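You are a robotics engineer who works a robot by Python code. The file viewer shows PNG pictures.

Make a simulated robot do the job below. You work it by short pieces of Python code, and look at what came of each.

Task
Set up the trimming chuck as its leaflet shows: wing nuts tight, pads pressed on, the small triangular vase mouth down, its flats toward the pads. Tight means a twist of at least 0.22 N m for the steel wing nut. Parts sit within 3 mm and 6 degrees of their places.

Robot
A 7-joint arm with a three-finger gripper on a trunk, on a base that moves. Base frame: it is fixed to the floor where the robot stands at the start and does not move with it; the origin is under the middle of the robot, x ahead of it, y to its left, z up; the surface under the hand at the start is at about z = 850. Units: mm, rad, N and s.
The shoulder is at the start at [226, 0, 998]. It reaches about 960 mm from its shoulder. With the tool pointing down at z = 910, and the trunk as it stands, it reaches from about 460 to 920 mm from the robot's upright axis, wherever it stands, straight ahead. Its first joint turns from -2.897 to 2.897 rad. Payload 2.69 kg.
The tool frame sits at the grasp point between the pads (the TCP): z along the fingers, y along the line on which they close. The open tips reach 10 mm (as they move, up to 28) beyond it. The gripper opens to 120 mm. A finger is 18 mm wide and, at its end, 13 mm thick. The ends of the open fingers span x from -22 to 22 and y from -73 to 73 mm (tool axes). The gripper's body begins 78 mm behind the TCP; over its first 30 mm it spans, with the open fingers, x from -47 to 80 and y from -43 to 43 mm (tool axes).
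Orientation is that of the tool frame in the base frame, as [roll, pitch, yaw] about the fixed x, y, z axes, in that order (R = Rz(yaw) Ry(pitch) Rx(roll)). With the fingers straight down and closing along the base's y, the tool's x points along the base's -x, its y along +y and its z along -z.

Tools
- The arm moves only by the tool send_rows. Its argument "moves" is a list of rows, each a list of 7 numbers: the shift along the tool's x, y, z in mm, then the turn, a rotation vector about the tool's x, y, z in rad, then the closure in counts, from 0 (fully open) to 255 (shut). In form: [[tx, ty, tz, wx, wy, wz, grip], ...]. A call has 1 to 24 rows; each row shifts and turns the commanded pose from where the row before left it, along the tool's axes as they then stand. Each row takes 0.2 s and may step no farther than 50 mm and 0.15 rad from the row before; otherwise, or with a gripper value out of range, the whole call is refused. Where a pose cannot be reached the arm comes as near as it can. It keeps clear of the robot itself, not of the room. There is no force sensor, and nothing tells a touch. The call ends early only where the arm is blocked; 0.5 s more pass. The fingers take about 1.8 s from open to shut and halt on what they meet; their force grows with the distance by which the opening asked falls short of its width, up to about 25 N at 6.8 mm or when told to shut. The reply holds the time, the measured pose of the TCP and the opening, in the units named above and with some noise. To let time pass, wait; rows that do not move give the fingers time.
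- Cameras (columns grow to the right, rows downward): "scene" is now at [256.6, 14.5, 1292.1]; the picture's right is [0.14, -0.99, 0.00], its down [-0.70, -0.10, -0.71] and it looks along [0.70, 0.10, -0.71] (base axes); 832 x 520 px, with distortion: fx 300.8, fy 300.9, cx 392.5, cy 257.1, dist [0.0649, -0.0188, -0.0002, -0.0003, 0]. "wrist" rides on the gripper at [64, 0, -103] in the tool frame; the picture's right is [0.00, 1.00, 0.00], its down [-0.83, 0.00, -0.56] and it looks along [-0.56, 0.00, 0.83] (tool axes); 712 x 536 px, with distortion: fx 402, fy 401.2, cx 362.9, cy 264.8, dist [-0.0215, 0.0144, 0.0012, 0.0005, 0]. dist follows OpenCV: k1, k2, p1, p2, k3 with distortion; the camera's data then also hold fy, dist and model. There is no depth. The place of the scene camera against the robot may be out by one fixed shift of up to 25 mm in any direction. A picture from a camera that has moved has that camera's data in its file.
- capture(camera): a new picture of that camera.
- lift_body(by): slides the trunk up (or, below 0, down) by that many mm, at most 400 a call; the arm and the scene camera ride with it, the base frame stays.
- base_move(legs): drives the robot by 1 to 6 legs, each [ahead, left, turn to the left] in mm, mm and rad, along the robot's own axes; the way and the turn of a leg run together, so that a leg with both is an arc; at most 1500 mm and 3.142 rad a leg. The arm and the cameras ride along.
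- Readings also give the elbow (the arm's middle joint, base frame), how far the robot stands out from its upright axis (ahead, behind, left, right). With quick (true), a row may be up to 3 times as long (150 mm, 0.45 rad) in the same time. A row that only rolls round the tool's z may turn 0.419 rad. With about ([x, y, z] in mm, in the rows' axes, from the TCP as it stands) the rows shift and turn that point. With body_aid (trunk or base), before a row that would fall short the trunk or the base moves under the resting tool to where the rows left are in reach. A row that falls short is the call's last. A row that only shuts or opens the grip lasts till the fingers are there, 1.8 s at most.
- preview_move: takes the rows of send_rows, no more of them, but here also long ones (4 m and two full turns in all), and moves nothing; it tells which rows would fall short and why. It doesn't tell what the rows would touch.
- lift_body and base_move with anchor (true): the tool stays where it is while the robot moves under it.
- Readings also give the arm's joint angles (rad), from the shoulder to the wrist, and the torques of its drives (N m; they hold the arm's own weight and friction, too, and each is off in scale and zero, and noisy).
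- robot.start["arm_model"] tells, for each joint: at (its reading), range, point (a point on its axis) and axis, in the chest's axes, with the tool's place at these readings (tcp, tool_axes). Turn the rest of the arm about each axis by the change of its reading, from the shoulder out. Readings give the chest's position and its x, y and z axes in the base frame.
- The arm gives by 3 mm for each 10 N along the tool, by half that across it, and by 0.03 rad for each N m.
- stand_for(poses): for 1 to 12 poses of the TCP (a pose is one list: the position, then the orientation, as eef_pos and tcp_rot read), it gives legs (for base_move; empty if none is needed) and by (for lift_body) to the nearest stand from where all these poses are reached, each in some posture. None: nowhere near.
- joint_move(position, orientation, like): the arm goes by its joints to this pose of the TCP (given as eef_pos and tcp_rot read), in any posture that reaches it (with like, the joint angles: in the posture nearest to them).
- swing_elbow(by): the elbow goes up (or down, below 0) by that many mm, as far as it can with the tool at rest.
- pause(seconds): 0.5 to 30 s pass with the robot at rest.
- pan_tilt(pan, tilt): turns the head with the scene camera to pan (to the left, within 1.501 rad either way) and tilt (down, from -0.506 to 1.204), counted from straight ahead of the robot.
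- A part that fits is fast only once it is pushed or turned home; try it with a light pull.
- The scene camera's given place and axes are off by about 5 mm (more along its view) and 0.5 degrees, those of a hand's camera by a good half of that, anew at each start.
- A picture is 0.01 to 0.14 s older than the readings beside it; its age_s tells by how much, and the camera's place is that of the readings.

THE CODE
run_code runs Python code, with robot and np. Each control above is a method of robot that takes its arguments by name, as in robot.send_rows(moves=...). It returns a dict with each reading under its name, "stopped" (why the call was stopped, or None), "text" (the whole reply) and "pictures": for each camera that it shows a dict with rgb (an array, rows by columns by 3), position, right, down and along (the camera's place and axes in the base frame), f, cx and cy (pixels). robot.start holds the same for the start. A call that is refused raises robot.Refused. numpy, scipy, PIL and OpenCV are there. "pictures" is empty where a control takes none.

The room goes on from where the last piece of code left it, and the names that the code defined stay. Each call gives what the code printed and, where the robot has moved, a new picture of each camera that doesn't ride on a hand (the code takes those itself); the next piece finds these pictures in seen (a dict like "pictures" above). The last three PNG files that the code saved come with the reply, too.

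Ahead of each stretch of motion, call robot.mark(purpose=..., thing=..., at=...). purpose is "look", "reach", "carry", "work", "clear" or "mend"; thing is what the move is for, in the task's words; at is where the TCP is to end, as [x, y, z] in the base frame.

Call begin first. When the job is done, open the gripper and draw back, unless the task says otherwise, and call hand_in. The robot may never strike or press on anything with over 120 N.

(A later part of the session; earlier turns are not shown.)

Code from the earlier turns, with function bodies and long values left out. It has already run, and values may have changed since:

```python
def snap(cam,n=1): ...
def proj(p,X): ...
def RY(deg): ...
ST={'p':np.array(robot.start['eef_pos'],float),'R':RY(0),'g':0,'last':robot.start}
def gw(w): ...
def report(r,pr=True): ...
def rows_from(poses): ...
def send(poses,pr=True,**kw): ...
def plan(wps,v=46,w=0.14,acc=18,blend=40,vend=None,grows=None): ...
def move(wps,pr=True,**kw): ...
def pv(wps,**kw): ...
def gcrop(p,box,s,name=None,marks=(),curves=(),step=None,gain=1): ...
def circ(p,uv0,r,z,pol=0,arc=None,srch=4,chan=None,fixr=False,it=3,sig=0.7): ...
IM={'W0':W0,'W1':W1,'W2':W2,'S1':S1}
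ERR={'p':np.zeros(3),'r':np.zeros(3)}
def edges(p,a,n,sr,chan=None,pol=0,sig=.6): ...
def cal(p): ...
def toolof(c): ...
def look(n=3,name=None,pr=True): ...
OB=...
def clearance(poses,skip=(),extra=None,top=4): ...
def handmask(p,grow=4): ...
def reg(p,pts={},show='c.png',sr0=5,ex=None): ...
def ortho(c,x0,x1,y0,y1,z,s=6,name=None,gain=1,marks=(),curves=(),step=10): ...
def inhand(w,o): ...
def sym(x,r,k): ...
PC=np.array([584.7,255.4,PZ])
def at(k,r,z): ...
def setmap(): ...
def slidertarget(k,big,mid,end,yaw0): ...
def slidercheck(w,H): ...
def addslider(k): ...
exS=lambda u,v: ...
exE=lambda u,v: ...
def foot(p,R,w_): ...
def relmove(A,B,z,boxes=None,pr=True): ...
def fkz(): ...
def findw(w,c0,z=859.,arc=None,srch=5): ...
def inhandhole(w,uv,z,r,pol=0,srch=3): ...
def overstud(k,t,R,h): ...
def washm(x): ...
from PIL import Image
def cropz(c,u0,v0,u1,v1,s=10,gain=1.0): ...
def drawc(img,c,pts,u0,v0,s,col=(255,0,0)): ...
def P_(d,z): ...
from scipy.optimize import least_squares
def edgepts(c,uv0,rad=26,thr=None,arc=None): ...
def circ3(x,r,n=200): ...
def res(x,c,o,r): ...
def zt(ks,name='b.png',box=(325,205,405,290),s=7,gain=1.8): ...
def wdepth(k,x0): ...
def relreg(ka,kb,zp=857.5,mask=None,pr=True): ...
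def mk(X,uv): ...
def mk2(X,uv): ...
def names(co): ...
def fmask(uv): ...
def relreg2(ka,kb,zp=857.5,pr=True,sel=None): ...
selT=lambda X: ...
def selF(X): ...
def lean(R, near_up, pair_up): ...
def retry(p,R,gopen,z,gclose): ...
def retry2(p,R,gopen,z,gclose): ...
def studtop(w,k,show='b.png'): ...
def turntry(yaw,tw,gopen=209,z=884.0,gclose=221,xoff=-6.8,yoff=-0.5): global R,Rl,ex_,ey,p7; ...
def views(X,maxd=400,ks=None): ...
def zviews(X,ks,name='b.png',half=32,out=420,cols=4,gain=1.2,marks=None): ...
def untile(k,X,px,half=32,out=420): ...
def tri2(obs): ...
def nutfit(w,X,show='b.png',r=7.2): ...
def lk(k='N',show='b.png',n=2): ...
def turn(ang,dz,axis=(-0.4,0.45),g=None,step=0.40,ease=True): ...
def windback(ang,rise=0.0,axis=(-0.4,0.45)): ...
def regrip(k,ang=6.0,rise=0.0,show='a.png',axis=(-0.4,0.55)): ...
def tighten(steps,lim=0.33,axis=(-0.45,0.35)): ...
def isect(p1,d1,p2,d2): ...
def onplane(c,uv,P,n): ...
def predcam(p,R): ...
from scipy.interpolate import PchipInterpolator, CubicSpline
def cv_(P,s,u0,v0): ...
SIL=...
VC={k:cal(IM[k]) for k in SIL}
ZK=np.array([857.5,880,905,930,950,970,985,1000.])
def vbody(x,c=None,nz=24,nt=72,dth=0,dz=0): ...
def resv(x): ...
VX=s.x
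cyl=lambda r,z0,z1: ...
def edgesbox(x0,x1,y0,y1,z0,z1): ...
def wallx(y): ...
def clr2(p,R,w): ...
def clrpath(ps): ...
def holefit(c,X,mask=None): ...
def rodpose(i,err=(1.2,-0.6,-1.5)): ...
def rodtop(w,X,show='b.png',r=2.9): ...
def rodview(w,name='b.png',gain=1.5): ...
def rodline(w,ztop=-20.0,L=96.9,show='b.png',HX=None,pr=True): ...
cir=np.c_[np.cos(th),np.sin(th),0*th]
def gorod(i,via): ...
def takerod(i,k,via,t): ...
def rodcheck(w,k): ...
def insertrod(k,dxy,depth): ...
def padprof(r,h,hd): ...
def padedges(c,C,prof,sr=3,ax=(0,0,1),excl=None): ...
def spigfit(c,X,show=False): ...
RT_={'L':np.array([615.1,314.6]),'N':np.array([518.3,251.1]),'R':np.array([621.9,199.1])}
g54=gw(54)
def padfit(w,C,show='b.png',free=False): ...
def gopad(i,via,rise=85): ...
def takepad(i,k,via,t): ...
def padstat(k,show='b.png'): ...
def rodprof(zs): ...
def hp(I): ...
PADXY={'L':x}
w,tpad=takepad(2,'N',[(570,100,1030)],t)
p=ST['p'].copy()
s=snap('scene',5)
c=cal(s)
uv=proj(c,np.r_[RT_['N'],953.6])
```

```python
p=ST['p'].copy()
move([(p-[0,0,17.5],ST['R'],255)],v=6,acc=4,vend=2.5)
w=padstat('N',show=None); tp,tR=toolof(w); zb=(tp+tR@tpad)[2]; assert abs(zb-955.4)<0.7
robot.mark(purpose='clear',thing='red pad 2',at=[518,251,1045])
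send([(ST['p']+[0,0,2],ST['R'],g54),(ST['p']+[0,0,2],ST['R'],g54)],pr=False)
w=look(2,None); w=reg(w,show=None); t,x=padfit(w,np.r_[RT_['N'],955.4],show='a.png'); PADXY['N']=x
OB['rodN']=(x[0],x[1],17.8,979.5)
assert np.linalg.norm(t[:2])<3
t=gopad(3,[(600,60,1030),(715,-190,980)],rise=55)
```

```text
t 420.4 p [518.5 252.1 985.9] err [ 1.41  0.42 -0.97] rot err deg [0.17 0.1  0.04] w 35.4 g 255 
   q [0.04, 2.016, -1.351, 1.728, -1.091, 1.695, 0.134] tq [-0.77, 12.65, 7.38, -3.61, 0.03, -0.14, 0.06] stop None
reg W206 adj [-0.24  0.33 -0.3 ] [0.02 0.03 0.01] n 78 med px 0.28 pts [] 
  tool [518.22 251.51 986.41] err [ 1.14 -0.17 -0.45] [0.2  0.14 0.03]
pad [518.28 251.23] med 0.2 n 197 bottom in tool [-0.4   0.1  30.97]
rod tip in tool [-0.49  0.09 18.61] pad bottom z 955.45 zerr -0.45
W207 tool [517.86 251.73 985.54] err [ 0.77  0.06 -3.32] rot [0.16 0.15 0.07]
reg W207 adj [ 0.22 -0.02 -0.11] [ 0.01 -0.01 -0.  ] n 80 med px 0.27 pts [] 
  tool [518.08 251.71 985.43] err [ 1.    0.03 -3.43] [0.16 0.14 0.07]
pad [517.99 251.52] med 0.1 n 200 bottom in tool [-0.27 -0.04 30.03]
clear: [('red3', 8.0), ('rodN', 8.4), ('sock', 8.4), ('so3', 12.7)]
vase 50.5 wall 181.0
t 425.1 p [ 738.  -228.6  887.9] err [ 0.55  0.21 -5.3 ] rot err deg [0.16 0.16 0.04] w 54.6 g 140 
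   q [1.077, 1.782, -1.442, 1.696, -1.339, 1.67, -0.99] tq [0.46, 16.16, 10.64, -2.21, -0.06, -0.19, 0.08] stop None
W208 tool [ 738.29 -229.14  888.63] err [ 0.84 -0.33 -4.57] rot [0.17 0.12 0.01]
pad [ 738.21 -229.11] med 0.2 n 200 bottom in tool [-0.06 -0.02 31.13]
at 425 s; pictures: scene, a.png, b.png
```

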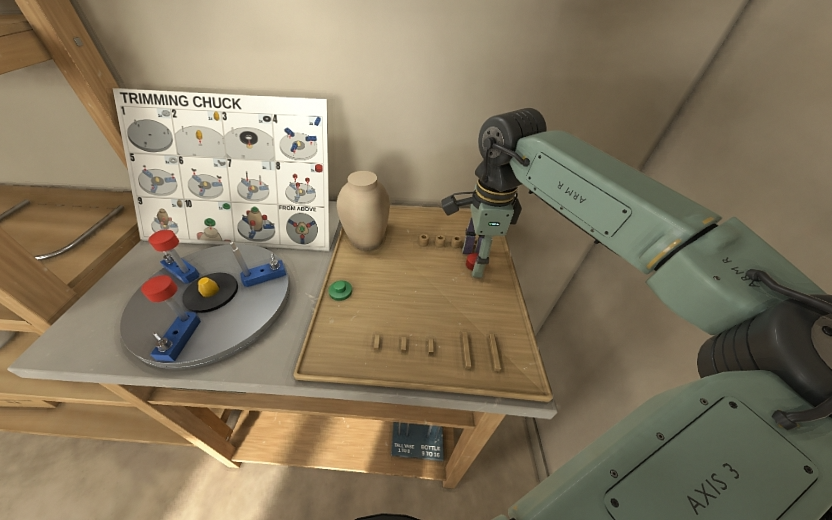

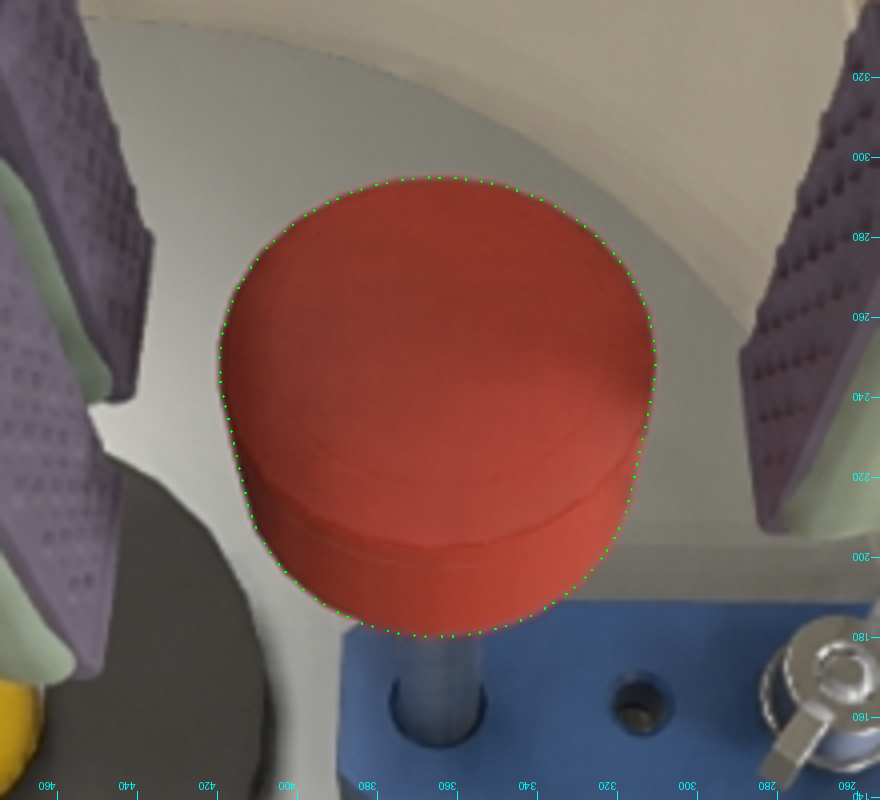

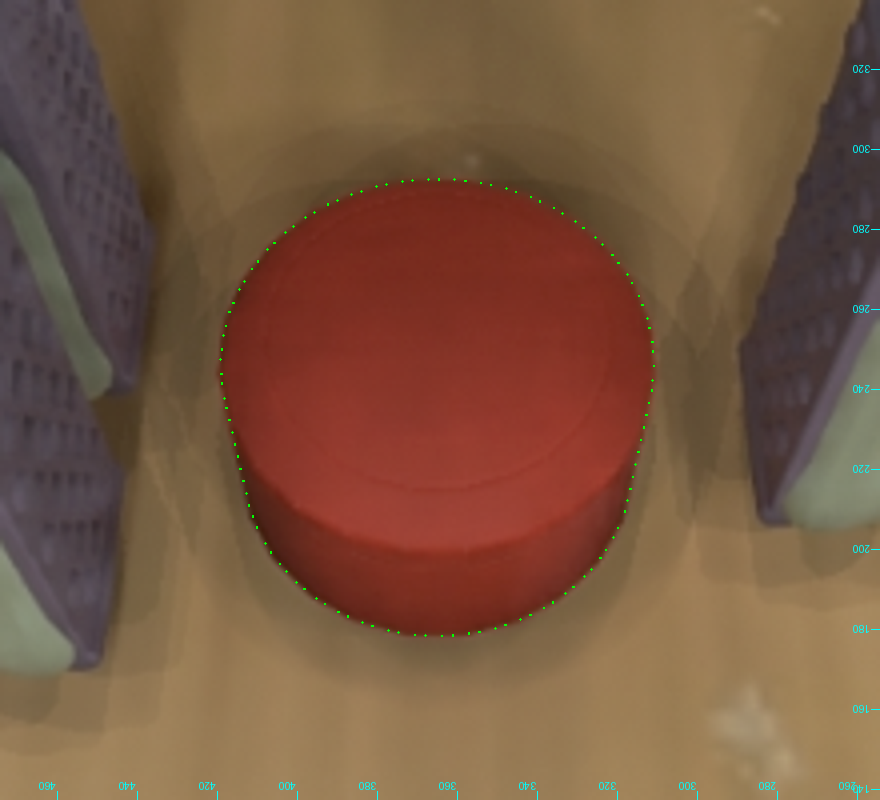

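```python
w,tpad=takepad(3,'R',[(650,-50,1010)],t)
```

```text
t 426.3 p [ 736.5 -229.1  887.8] err [-0.58 -0.21 -5.4 ] rot err deg [0.17 0.1  0.04] w 35.3 g 255 
   q [1.08, 1.782, -1.44, 1.702, -1.339, 1.67, -0.988] tq [-0.31, 16.35, 9.83, -2.79, -0.04, -0.11, 0.06] stop None
W209 tool [ 737.06 -228.59  888.17] err [-0.03  0.3  -5.03] rot [0.17 0.14 0.  ]
pad [ 737.03 -228.36] med 0.39 n 200 bottom in tool [ 0.13  0.05 30.67]
clear: [('rodR', 16.4), ('sock', 32.5), ('so3', 38.7), ('so2', 56.5), ('studR', 70.6)]
vase 73.9 wall 187.5
t 430.0 p [ 622.3  198.6 1006.7] err [ 1.54 -0.67 -3.97] rot err deg [0.17 0.1  0.04] w 35.3 g 255 
   q [0.178, 2.004, -1.351, 1.567, -1.127, 1.768, -0.15] tq [-0.86, 15.34, 9.22, -4.67, 0.01, -0.13, 0.02] stop None
W210 tool [ 622.29  198.59 1006.91] err [ 1.53 -0.68 -3.77] rot [0.19 0.13 0.02]
reg W210 adj [-0.34 -0.13 -0.02] [-0.02  0.03  0.01] n 77 med px 0.31 pts [] 
  tool [ 621.94  198.46 1006.89] err [ 1.19 -0.81 -3.78] [0.17 0.15 0.03]
pad [621.93 198.75] med 0.3 n 196 bottom in tool [ 0.19  0.08 30.67]
rod tip in tool [ 0.52  0.1  39.09]
at 430 s; pictures: scene, a.png, b.png
```

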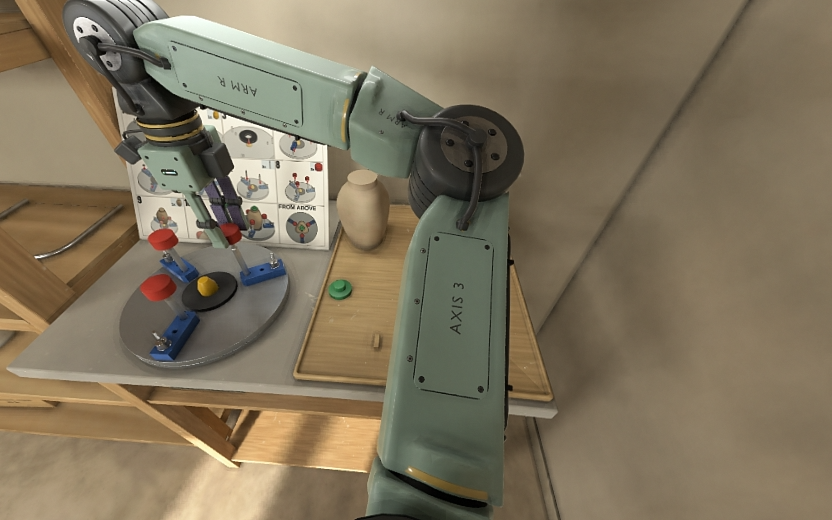

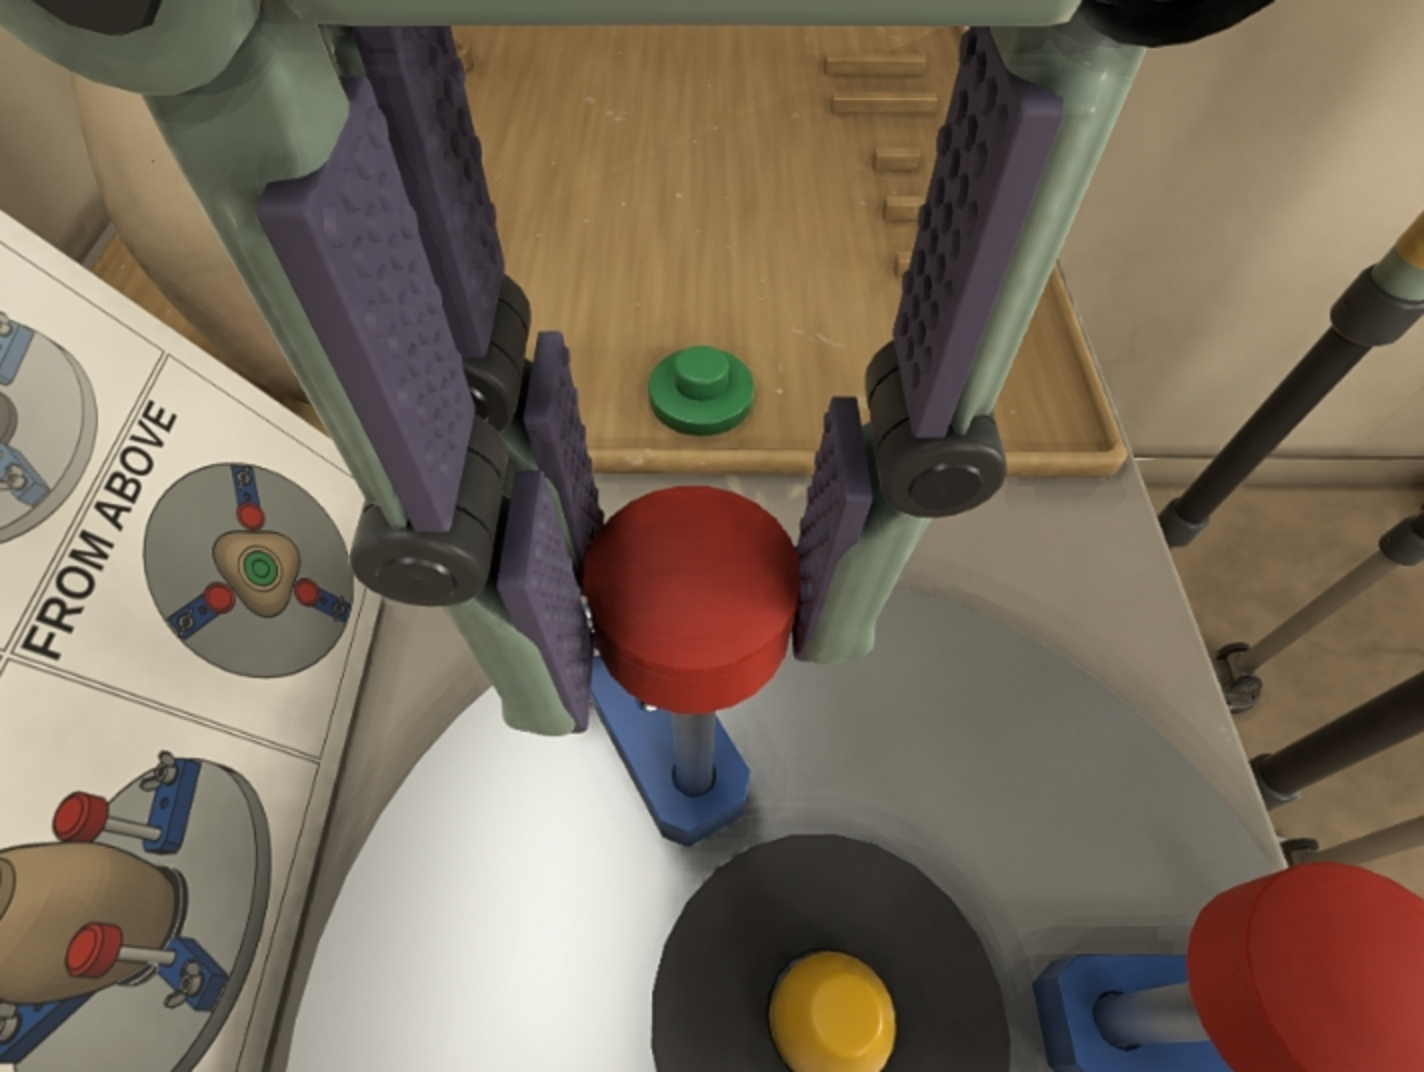

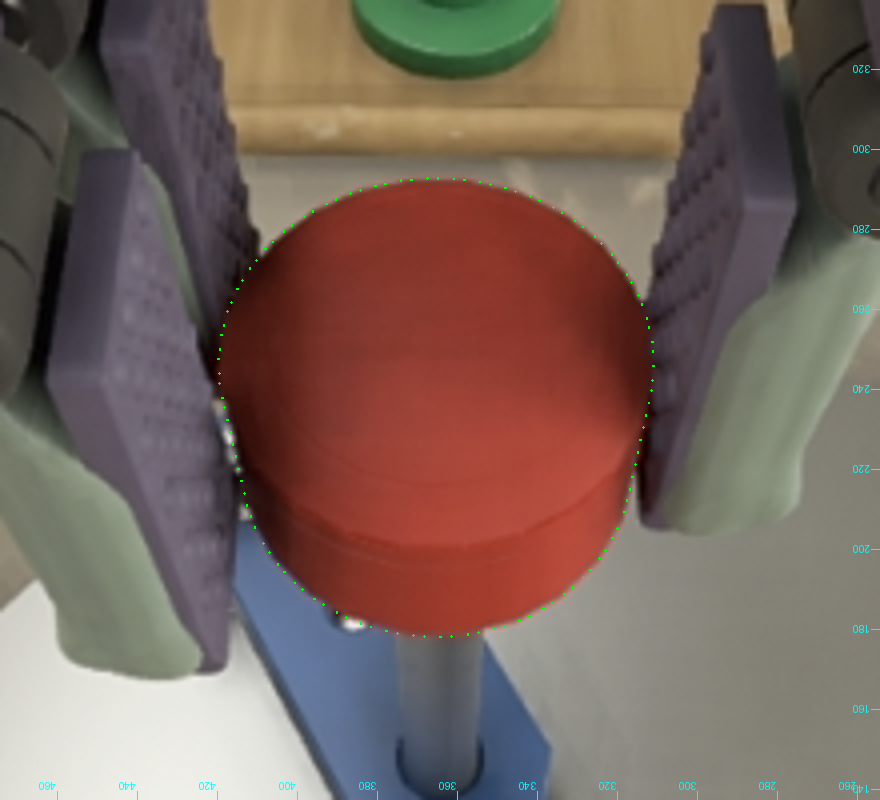

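```python
p=ST['p']+ST['R']@np.array([0.2,0.0,0])
move([(p-[0,0,12.8],ST['R'],255)],v=5,acc=5,vend=3)
w=padstat('R',show=None); tp,tR=toolof(w); zb=(tp+tR@tpad)[2]; assert zb<964.6 and ERR['p'][2]<-2.5
d=np.clip(((np.r_[RT_['R'],967.8]-tp)@tR-tpad)[:2]*0.7,-.8,.8)
robot.mark(purpose='work',thing='red pad 3',at=[621.8,199.3,986.2])
p=ST['p']+ST['R']@np.r_[d,0]
move([(p-[0,0,3],ST['R'],255),(p-[0,0,zb-955.4+11.5],ST['R'],255)],v=4,acc=4,vend=2.5,blend=1)
w=padstat('R',show=None); tp,tR=toolof(w); zb=(tp+tR@tpad)[2]; assert abs(zb-955.4)<0.8
move([(ST['p']+[0,0,11.5+14.5],ST['R'],255)],v=8,acc=8,vend=4)
w=padstat('R',show=None)
s=snap('scene',5); c=cal(s); uv=proj(c,np.r_[RT_['R'],953.6])
gcrop(s,(uv[0]-30,uv[1]-30,uv[0]+35,uv[1]+35),12,'b.png',gain=1.1,marks=[uv])
```

```text
t 431.1 p [622.8 199.8 993.5] err [ 2.06  0.33 -4.37] rot err deg [0.17 0.1  0.04] w 35.3 g 255 
   q [0.182, 1.988, -1.365, 1.59, -1.14, 1.749, -0.143] tq [0.24, 15.2, 9.53, -4.02, -0.11, -0.12, 0.07] stop None
reg W211 adj [-0.92 -0.32  0.11] [-0.02  0.04  0.01] n 71 med px 0.28 pts [] 
  tool [621.59 199.2  994.23] err [ 0.84 -0.26 -3.65] [0.16 0.17 0.01]
pad [621.56 199.49] med 0.31 n 194 bottom in tool [ 0.21  0.07 30.67]
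rod tip in tool [-0.2   0.38 26.43] pad bottom z 963.55 zerr -3.65
t 432.8 p [621.9 197.9 987.3] err [ 0.93 -1.31  9.08] rot err deg [ 0.54 -0.29 -0.02] w 35.3 g 255 
   q [0.188, 1.976, -1.372, 1.611, -1.154, 1.73, -0.136] tq [-0.71, 8.26, 1.38, 0.12, 0.2, -0.1, 0.07] stop None
reg W212 adj [-0.37  0.41 -1.34] [0.02 0.02 0.  ] n 69 med px 0.29 pts [] 
  tool [621.29 198.43 986.36] err [ 0.32 -0.78  8.14] [ 0.55 -0.27  0.01]
pad [621.43 198.78] med 0.2 n 197 bottom in tool [ 0.05  0.   30.67]
rod tip in tool [ 0.46  0.56 18.57] pad bottom z 955.69 zerr 8.14
t 433.9 p [ 622.2  198.9 1000.7] err [ 1.23 -0.31 -3.52] rot err deg [ 0.17  0.1  -0.02] w 35.3 g 255 
   q [0.178, 1.995, -1.358, 1.578, -1.133, 1.759, -0.147] tq [-0.47, 15.99, 9.18, -4.6, 0.01, -0.02, 0.0] stop None
reg W213 adj [ 0.16  0.01 -0.33] [-0.01 -0.03 -0.  ] n 75 med px 0.29 pts [] 
  tool [ 621.59  198.88 1000.9 ] err [ 0.62 -0.32 -3.32] [ 0.2   0.07 -0.02]
pad [621.61 198.96] med 0.19 n 195 bottom in tool [-0.03  0.05 30.67]
rod tip in tool [ 0.08  0.36 33.1 ] pad bottom z 970.23 zerr -3.32
at 434 s; pictures: scene, b.png
```

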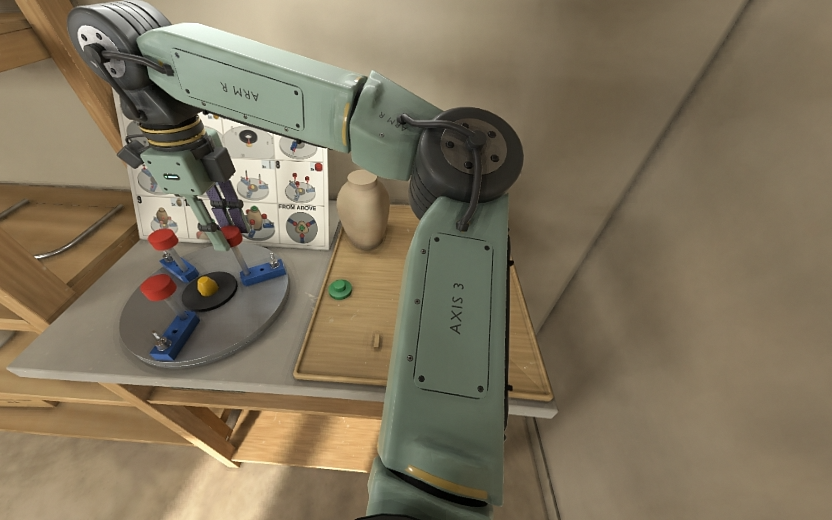

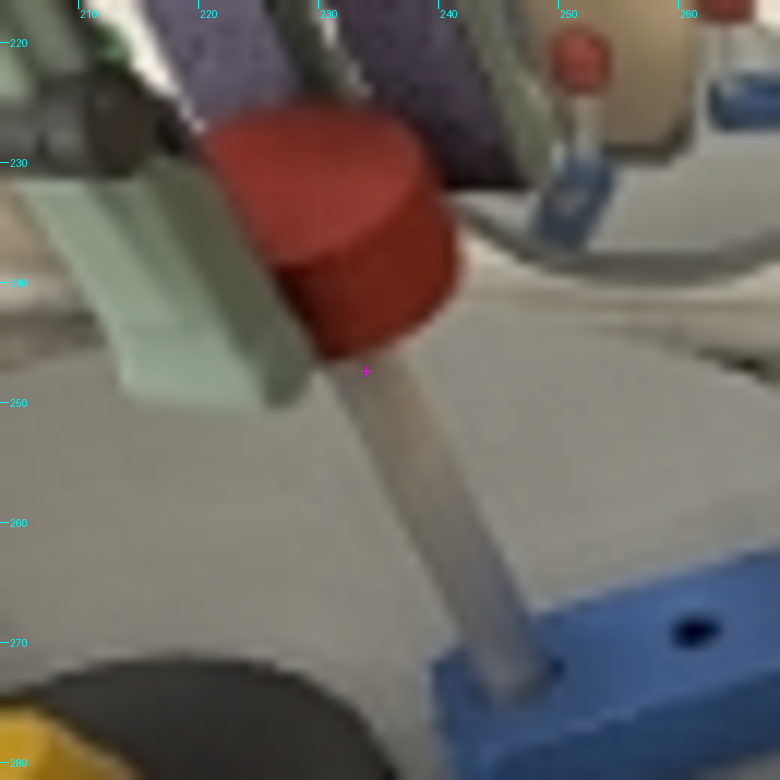

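```python
p=ST['p'].copy()
move([(p-[0,0,16.9],ST['R'],255)],v=6,acc=4,vend=2.5)
w=padstat('R',show=None); tp,tR=toolof(w); zb=(tp+tR@tpad)[2]; assert abs(zb-955.5)<0.7
robot.mark(purpose='clear',thing='red pad 3',at=[621.5,199,1050])
send([(ST['p']+[0,0,2],ST['R'],g54),(ST['p']+[0,0,2],ST['R'],g54)],pr=False)
w=look(2,None); w=reg(w,show=None); t,x=padfit(w,np.r_[RT_['R'],955.4],show=None); PADXY['R']=x
OB['rodR']=(x[0],x[1],17.8,979.5)
for k in 'NRL': d=PADXY[k]-PC[:2]; print(k,PADXY[k],np.hypot(*d),np.degrees(np.arctan2(d[1],d[0])))
ims=[]
for k in ('W0','W145','W1','S8'):
    c=cal(IM[k]); uv=proj(c,np.array([787,9,1004.])); h=int(45*c['f']/np.linalg.norm(c['position']-[787,9,1004])); sc=max(2,int(700/(2*h)))
    cur=[proj(c,np.array([787,9.1,1013])+28.1*cir),proj(c,np.array([787,9.1,1000])+28.1*cir)]
    im=gcrop(c,(uv[0]-h,uv[1]-h,uv[0]+h,uv[1]+h),sc,None,curves=cur,gain=1.0); a=np.array(im.resize((650,650))); ims.append(a[::-1,::-1] if k[0]=='W' else a)
Image.fromarray(np.vstack([np.hstack(ims[:2]),np.hstack(ims[2:])])).save('a.png')
q0=np.array(ST['last']['joint angles']); ch=np.array(ST['last']['chest position'])
for P in [(787,9),(680,100),(585,255)]:
    for z in (1120,1130,1140,1160):
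        r=robot.preview_move(moves=rows_from([(np.array([P[0],P[1],z],float),RY(-50),255)])); print(P,z,r['text'][:150])
```

```text
t 435.0 p [621.6 198.8 986.6] err [ 0.63 -0.41 -0.72] rot err deg [ 0.41 -0.06  0.09] w 35.3 g 255 
   q [0.187, 1.977, -1.372, 1.607, -1.148, 1.733, -0.138] tq [-0.55, 12.73, 6.89, -3.16, -0.14, 0.1, 0.1] stop None
reg W214 adj [-0.23  0.09 -0.3 ] [0.   0.01 0.  ] n 67 med px 0.24 pts [] 
  tool [621.43 198.72 986.54] err [ 0.46 -0.49 -0.78] [0.42 0.02 0.05]
pad [621.47 198.9 ] med 0.1 n 195 bottom in tool [-0.04  0.04 30.67]
rod tip in tool [ 0.22  0.49 18.74] pad bottom z 955.87 zerr -0.78
W215 tool [621.67 198.88 984.72] err [ 0.7  -0.33 -4.6 ] rot [0.38 0.02 0.09]
reg W215 adj [ 0.08 -0.34  0.47] [-0.02 -0.    0.  ] n 70 med px 0.22 pts [] 
  tool [621.75 198.54 985.2 ] err [ 0.78 -0.67 -4.12] [0.37 0.02 0.09]
pad [621.45 199.62] med 0.2 n 200 bottom in tool [ 0.91 -0.23 29.8 ]
N [517.99 251.52] 66.82512654477776 -176.67026063739763
R [621.45 199.62] 66.7979344325104 -56.62024918744121
L [614.49 314.72] 66.37406348962139 63.33631400431747
(787, 9) 1120 every row is in reach
(787, 9) 1130 every row is in reach
(787, 9) 1140 every row is in reach
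(787, 9) 1160 would fall short: row 1 (row 1: joint 2, 6 at its end (1 is at the shoulder); short by 32.0 mm and 0.07 rad; no clear posture reaches the last pose fr
(680, 100) 1120 every row is in reach
(680, 100) 1130 every row is in reach
(680, 100) 1140 every row is in reach
(680, 100) 1160 would fall short: row 1 (row 1: joint 2, 6 at its end (1 is at the shoulder); short by 12.0 mm and 0.035 rad; no clear posture reaches the last pose f
(585, 255) 1120 every row is in reach
(585, 255) 1130 every row is in reach
(585, 255) 1140 every row is in reach
(585, 255) 1160 would fall short: row 1 (row 1: joint 2, 6 at its end (1 is at the shoulder); short by 14.0 mm and 0.035 rad; no clear posture reaches the last pose f
at 436 s; pictures: scene, a.png
```

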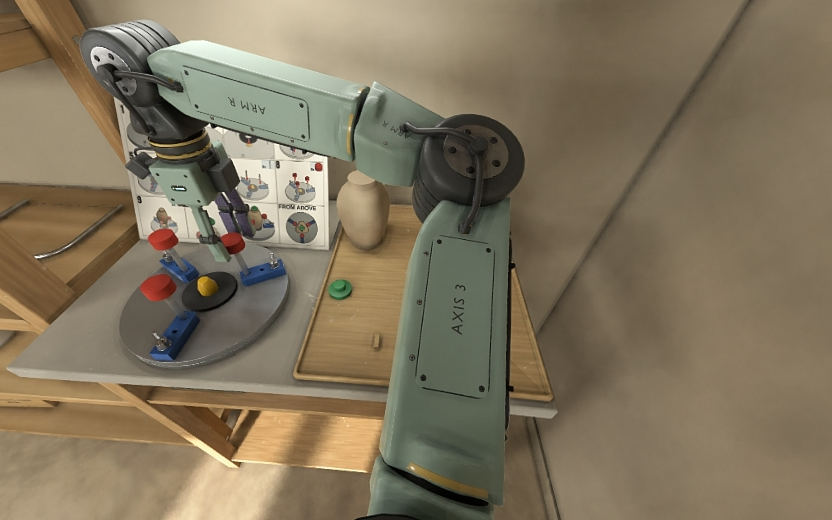

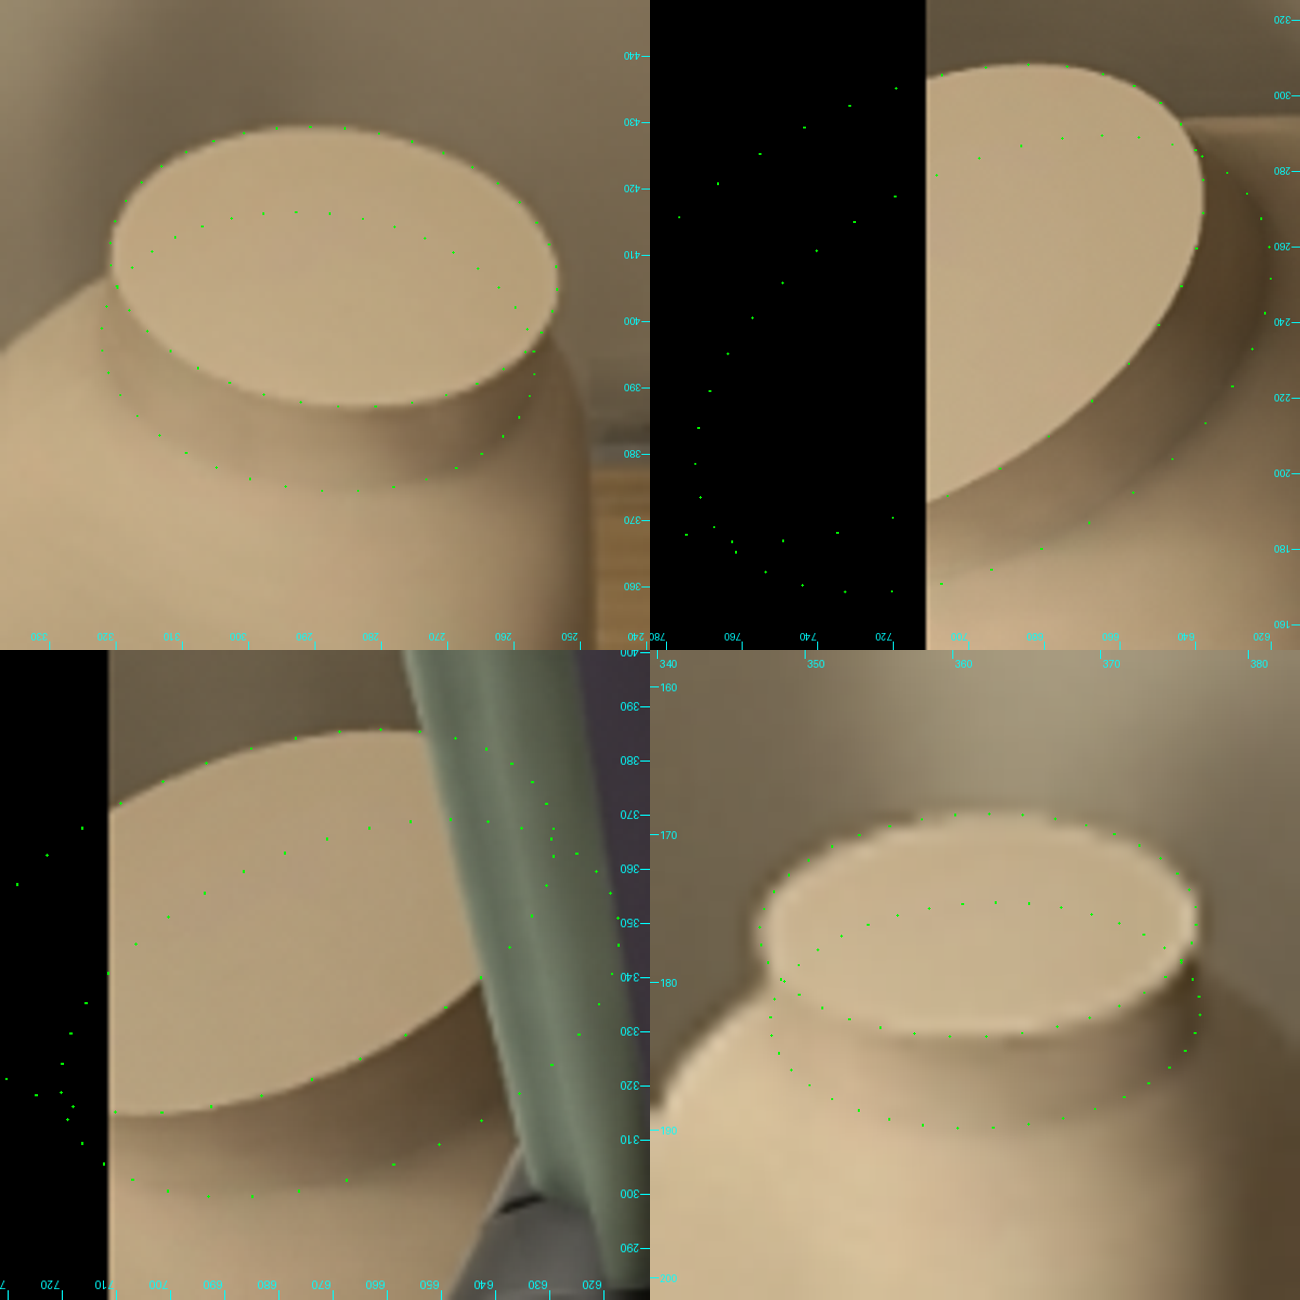

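```python
g78=gw(78); Rv=RY(-72); p0_=ST['p'].copy()
gp=np.array([787.0,9.1,1028.3])-Rv@np.array([0,0.2,0])-[1.0,-0.4,-4.3]
wps=[(p0_+[0,0,75],ST['R'],gw(62)),((700,110,1090),RY(-78),g78),(gp+[0,0,55],Rv,g78),(gp,Rv,g78)]
ps=plan(wps,vend=7,blend=28); clearance(ps,skip=('vase','vasetop','tray'),top=4); print([clr2(p+[1,-.4,-4.3],R,120*(1-g/255))[0] for p,R,g in ps]); pv(wps)
robot.mark(purpose='reach',thing='vase',at=list(np.round(gp,1)))
send(ps); w=look(4,'a.png')
f=circ(w,np.array([787,9.1,1013.]),28.1,1013,srch=6); tp,tR=toolof(w); print(f['c'],f['r'],f['rms'],'in tool',(f['c']-tp)@tR)
```

```text
clear: [('rodR', 9.8), ('leaflet', 55.1), ('rodN', 59.0), ('studR', 70.6)]
[160.7, 167.0, 152.7, 118.7, 85.3, 58.1, 47.8, 45.9, 33.5, 16.8, 10.9, 10.9]
11 rows; every row is in reach
t 438.7 p [ 786.8    8.6 1028.3] err [ 0.99 -0.84 -4.3 ] rot err deg [0.3  0.37 0.06] w 77.2 g 89 
   q [0.435, 1.925, -1.311, 1.241, -1.293, 1.918, -0.983] tq [-0.12, 18.74, 9.39, -2.97, 0.05, 0.0, 0.02] stop None
W216 tool [ 786.34    8.72 1028.73] err [ 0.53 -0.72 -3.87] rot [0.3  0.31 0.07]
[ 786.42    8.89 1013.  ] 28.138564533610253 0.0965599373825346 in tool [ 0.04  0.18 15.73]
at 439 s; pictures: scene, a.png
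```

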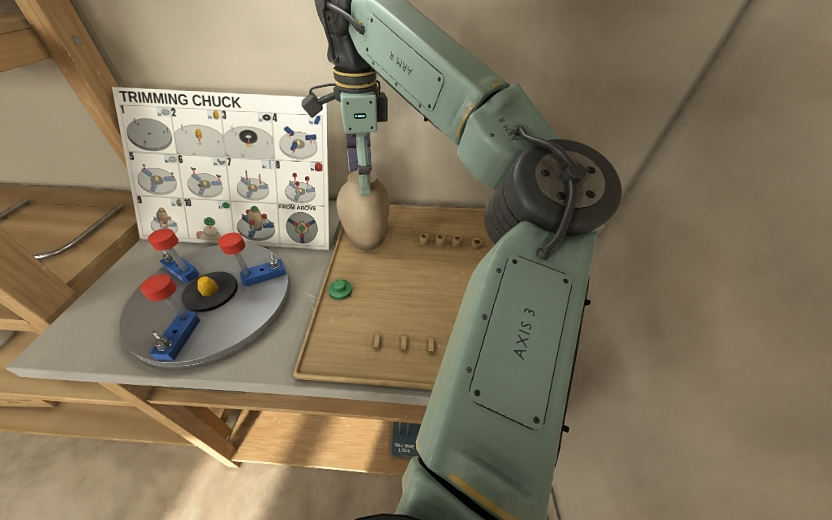

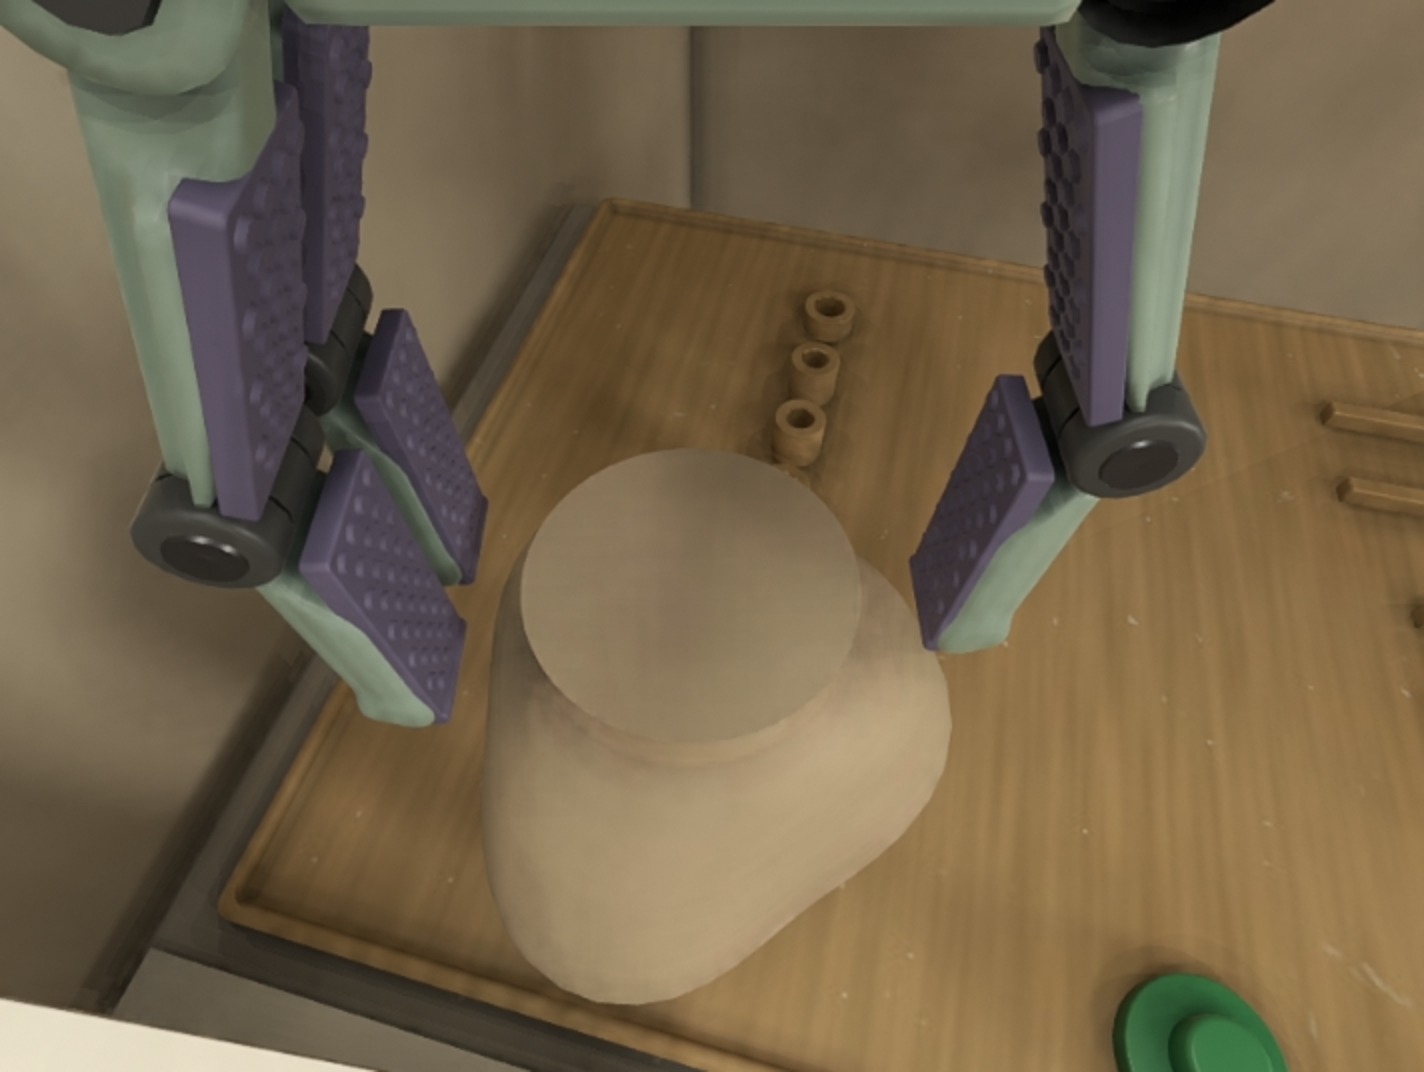

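```python
def sild(c,X,E,nz,nt):
    """signed distance (px) of points E from the outline of the stacked rings X"""
    uv=proj(c,X).reshape(nz,nt,2); A=uv; B=np.roll(uv,-1,1); ctr=uv.mean(1)
    out=np.full(len(E),1e9); ds=[]
    for j in range(nz):
        a=A[j];d=B[j]-a; t=np.clip(((E[:,None]-a)*d).sum(2)/(d*d).sum(1),0,1); v=E[:,None]-(a+t[...,None]*d); D=np.linalg.norm(v,axis=2); i=D.argmin(1); k=np.arange(len(E))
        n=np.c_[d[i,1],-d[i,0]]; n*=np.sign(((a[i]-ctr[j])*n).sum(1))[:,None]
        ds.append(D[k,i]*np.sign((v[k,i]*n).sum(1)))
    return np.min(ds,0)
SIL['W216']=np.array([(711.5-(x+.5)/2,535.5-(y+.5)/2) for x,y in [(520,565),(503,595),(493,640),(488,700),(484,760),(483,820),(492,880),(515,940),(560,985),(625,1003),(690,993),(740,962),(790,922),(840,882),(890,843),(930,797),(948,750),(950,705),(938,655),(905,600),(868,563)]])
VC['W216']=w
def densify(c,P,sr=2.5,step=2.):
    from scipy.interpolate import splprep,splev
    tck,u=splprep(P.T,s=len(P)*.15); L=np.linalg.norm(np.diff(P,axis=0),axis=1).sum(); u=np.linspace(0,1,int(L/step)); a=np.array(splev(u,tck)).T; d=np.array(splev(u,tck,der=1)).T; n=np.c_[d[:,1],-d[:,0]]; n/=np.linalg.norm(n,axis=1)[:,None]
    ok=(a[:,0]<c['rgb'].shape[1]-4); E,g=edges(c,a[ok],n[ok],sr); return E[g>.4*np.median(g)]
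SE={k:densify(VC[k],SIL[k],sr=2.5 if k[0]=='W' else 1.2,step=5. if k[0]=='W' else 2.5) for k in SIL}
FC={k:circ(VC[k],np.array([787,9,1013.]),28.1,1013,srch=4,arc=None if k!='W145' else [(230,400)])['c'][:2] for k in SIL}
def resv(x,keys=None):
    o=[]
    for k,E in SE.items():
        c=VC[k]; X=vbody(x,c=x[:2]-[787,9]+FC[k],nz=40,nt=60); o.append(sild(c,X,E,40,60)*np.linalg.norm(c['position']-[787,9,940])/c['f']*(1 if k[0]=='W' else .6)*(1.5 if k=='W216' else 1))
    o+= [(x[:2]-[787,9])/0.1,np.diff(x[3:11],3)/8,np.diff(x[11:19],2)/0.05,[x[10]-28.2,x[18]/.01,x[19]/2]]
    return np.concatenate(o)
s=least_squares(resv,VX,x_scale=np.r_[np.ones(11),np.full(8,.02),.5],loss='soft_l1',f_scale=.3,max_nfev=25); VX2=s.x
print(np.round(VX2,3).tolist(),np.median(abs(s.fun)))
z=np.arange(860,1000,10.); r=CubicSpline(ZK,VX2[3:11],bc_type='natural')(z); e=CubicSpline(ZK,VX2[11:19],bc_type='natural')(z)
print(np.round(np.c_[z,r*(1-e+VX2[19]*e*e),r*(1+e+VX2[19]*e*e)],1).tolist())
for k in SE:
    c=VC[k]; s1=least_squares(lambda a:sild(c,vbody(np.r_[VX2[:2],a,VX2[3:]],c=FC[k],nz=40,nt=60),SE[k],40,60),[VX2[2]],loss='soft_l1',f_scale=.5,diff_step=1e-3); print(k,s1.x,np.median(abs(s1.fun)))
gcrop(w,(220,20,490,320),4,None,curves=[proj(w,vbody(VX2,c=FC['W216'],nz=10,nt=120))],marks=SE['W216'][::4]).rotate(180).save('a.png')
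```

```text
[786.899, 9.012, 82.195, 35.89, 44.233, 49.749, 53.093, 52.887, 47.81, 41.411, 29.136, -0.007, 0.078, 0.113, 0.132, 0.134, 0.108, 0.076, 0.001, 0.035] 0.16710291567268695
[[860.0, 36.7, 37.1], [870.0, 39.0, 42.7], [880.0, 40.8, 47.7], [890.0, 42.3, 51.5], [900.0, 43.6, 54.2], [910.0, 44.7, 56.5], [920.0, 45.6, 58.5], [930.0, 46.1, 60.1], [940.0, 46.3, 60.9], [950.0, 45.8, 60.0], [960.0, 44.6, 57.1], [970.0, 42.6, 53.0], [980.0, 40.1, 48.1], [990.0, 35.8, 39.9]]
W0 [82.13] 0.19708842290624978
W145 [82.04] 0.23271464483695492
S1 [82.41] 0.14502284713750174
S8 [82.4] 0.17361383748457912
W216 [82.13] 0.26786403942996756
at 439 s; pictures: a.png
```

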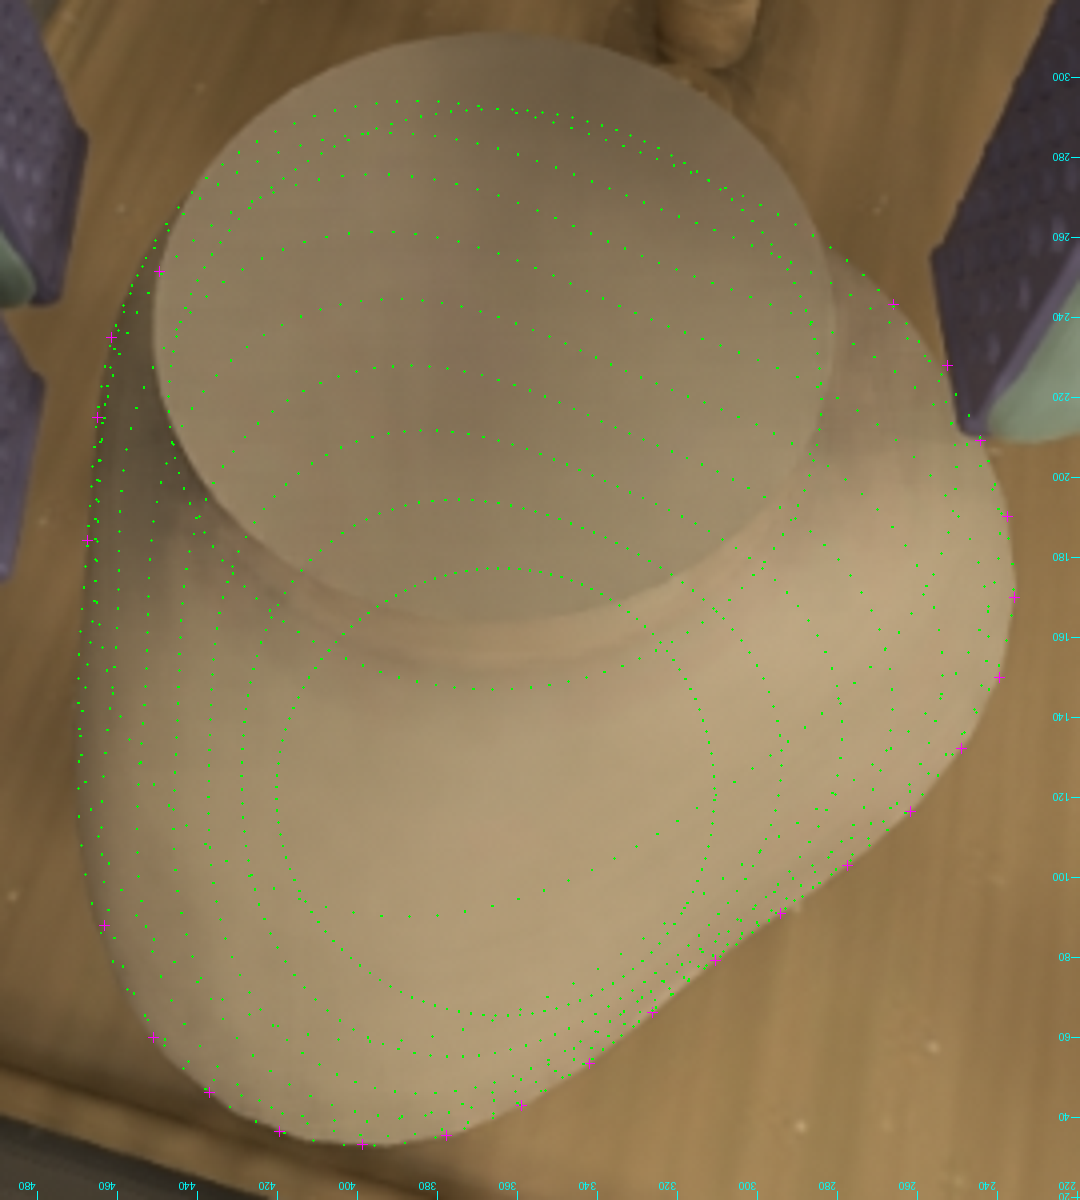

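```python
VX=VX2; gv=gw(50)
p=ST['p']-[0,0,0.4]
send([(p,ST['R'],gw(64)),(p,ST['R'],gv),(p,ST['R'],gv),(p,ST['R'],gv)])
w=look(3,None); f=circ(w,np.array([786.4,8.9,1013.]),28.1,1013,srch=5); tp,tR=toolof(w); TV=(f['c']-tp)@tR; print(f['c'],f['r'],f['rms'],'in tool',TV)
WV=w; RV0=tR.copy(); FV0=f['c'].copy()
assert 53<ST['last']['gripper_width']<57.5
robot.mark(purpose='carry',thing='vase',at=[584.7,255.4,1048.5])
r=robot.lift_body(by=38); print(r['text'][:600])
```

```text
t 440.4 p [ 786.5    8.9 1026.8] err [ 0.69 -0.54 -5.4 ] rot err deg [0.34 0.27 0.06] w 55.2 g 149 
   q [0.438, 1.925, -1.309, 1.246, -1.293, 1.915, -0.979] tq [-0.28, 18.38, 8.88, -2.46, -0.05, -0.26, 0.08] stop None
W217 tool [ 786.32    8.7  1027.21] err [ 0.51 -0.74 -4.99] rot [0.36 0.18 0.06]
[ 786.25    9.34 1013.  ] 27.894945875256756 0.06123107154326201 in tool [ 0.54  0.15 14.21]
clock: 441.5
eef_pos: [788.1, 8.0, 1064.7]
tcp_rot: [-3.137, -0.007, 1.886]
gripper_width: 55.2
joint angles: [0.435, 1.92, -1.304, 1.241, -1.3, 1.922, -0.981]
joint torques: [-0.83, 21.21, 10.87, -3.33, 0.04, -0.01, 0.02]
elbow: [554.7, -234.1, 1168.2]
trunk travel left (down, up): [-613.0, 0.0]
robot x, y, heading: [8.1, -123.2, 0.001]
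stands out: [830.0, 306.0, 306.0, 306.0]
chest position: [136.5, -124.9, 1034.1]
chest axes: [[1.0, 0.0, -0.0006], [0.0, 1.0, -0.0001], [0.0006, 0.0001, 1.0]]
head pan, tilt: [0.143, 0.784]
at 441 s; pictures: scene
```

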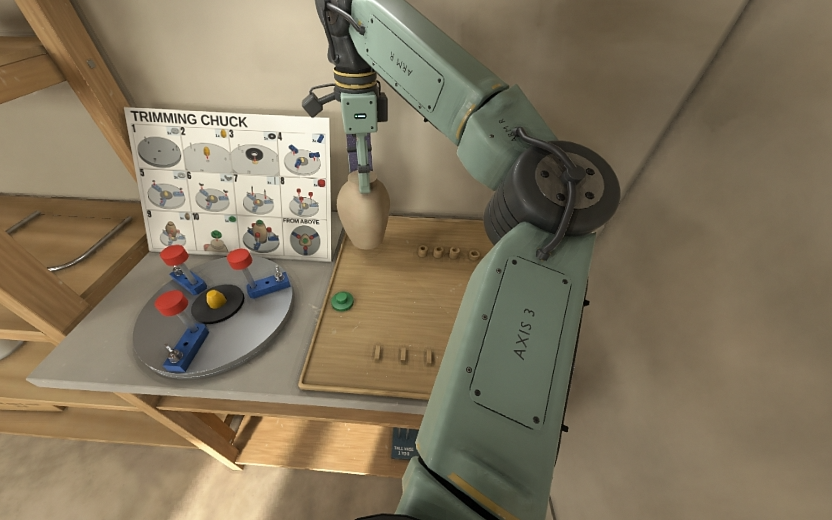

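```python
ST['p']=ST['p']+[0,0,38]; report(r,True)
w=look(4,'a.png')
```

```text
t 441.5 p [ 788.1    8.  1064.7] err [ 2.29 -1.44 -5.5 ] rot err deg [0.3  0.37 0.06] w 55.2 g 149 
   q [0.435, 1.92, -1.304, 1.241, -1.3, 1.922, -0.981] tq [-0.83, 21.21, 10.87, -3.33, 0.04, -0.01, 0.02] stop None
W218 tool [ 787.8     7.79 1064.56] err [ 1.99 -1.64 -5.64] rot [0.32 0.3  0.  ]
at 441 s; pictures: a.png
```

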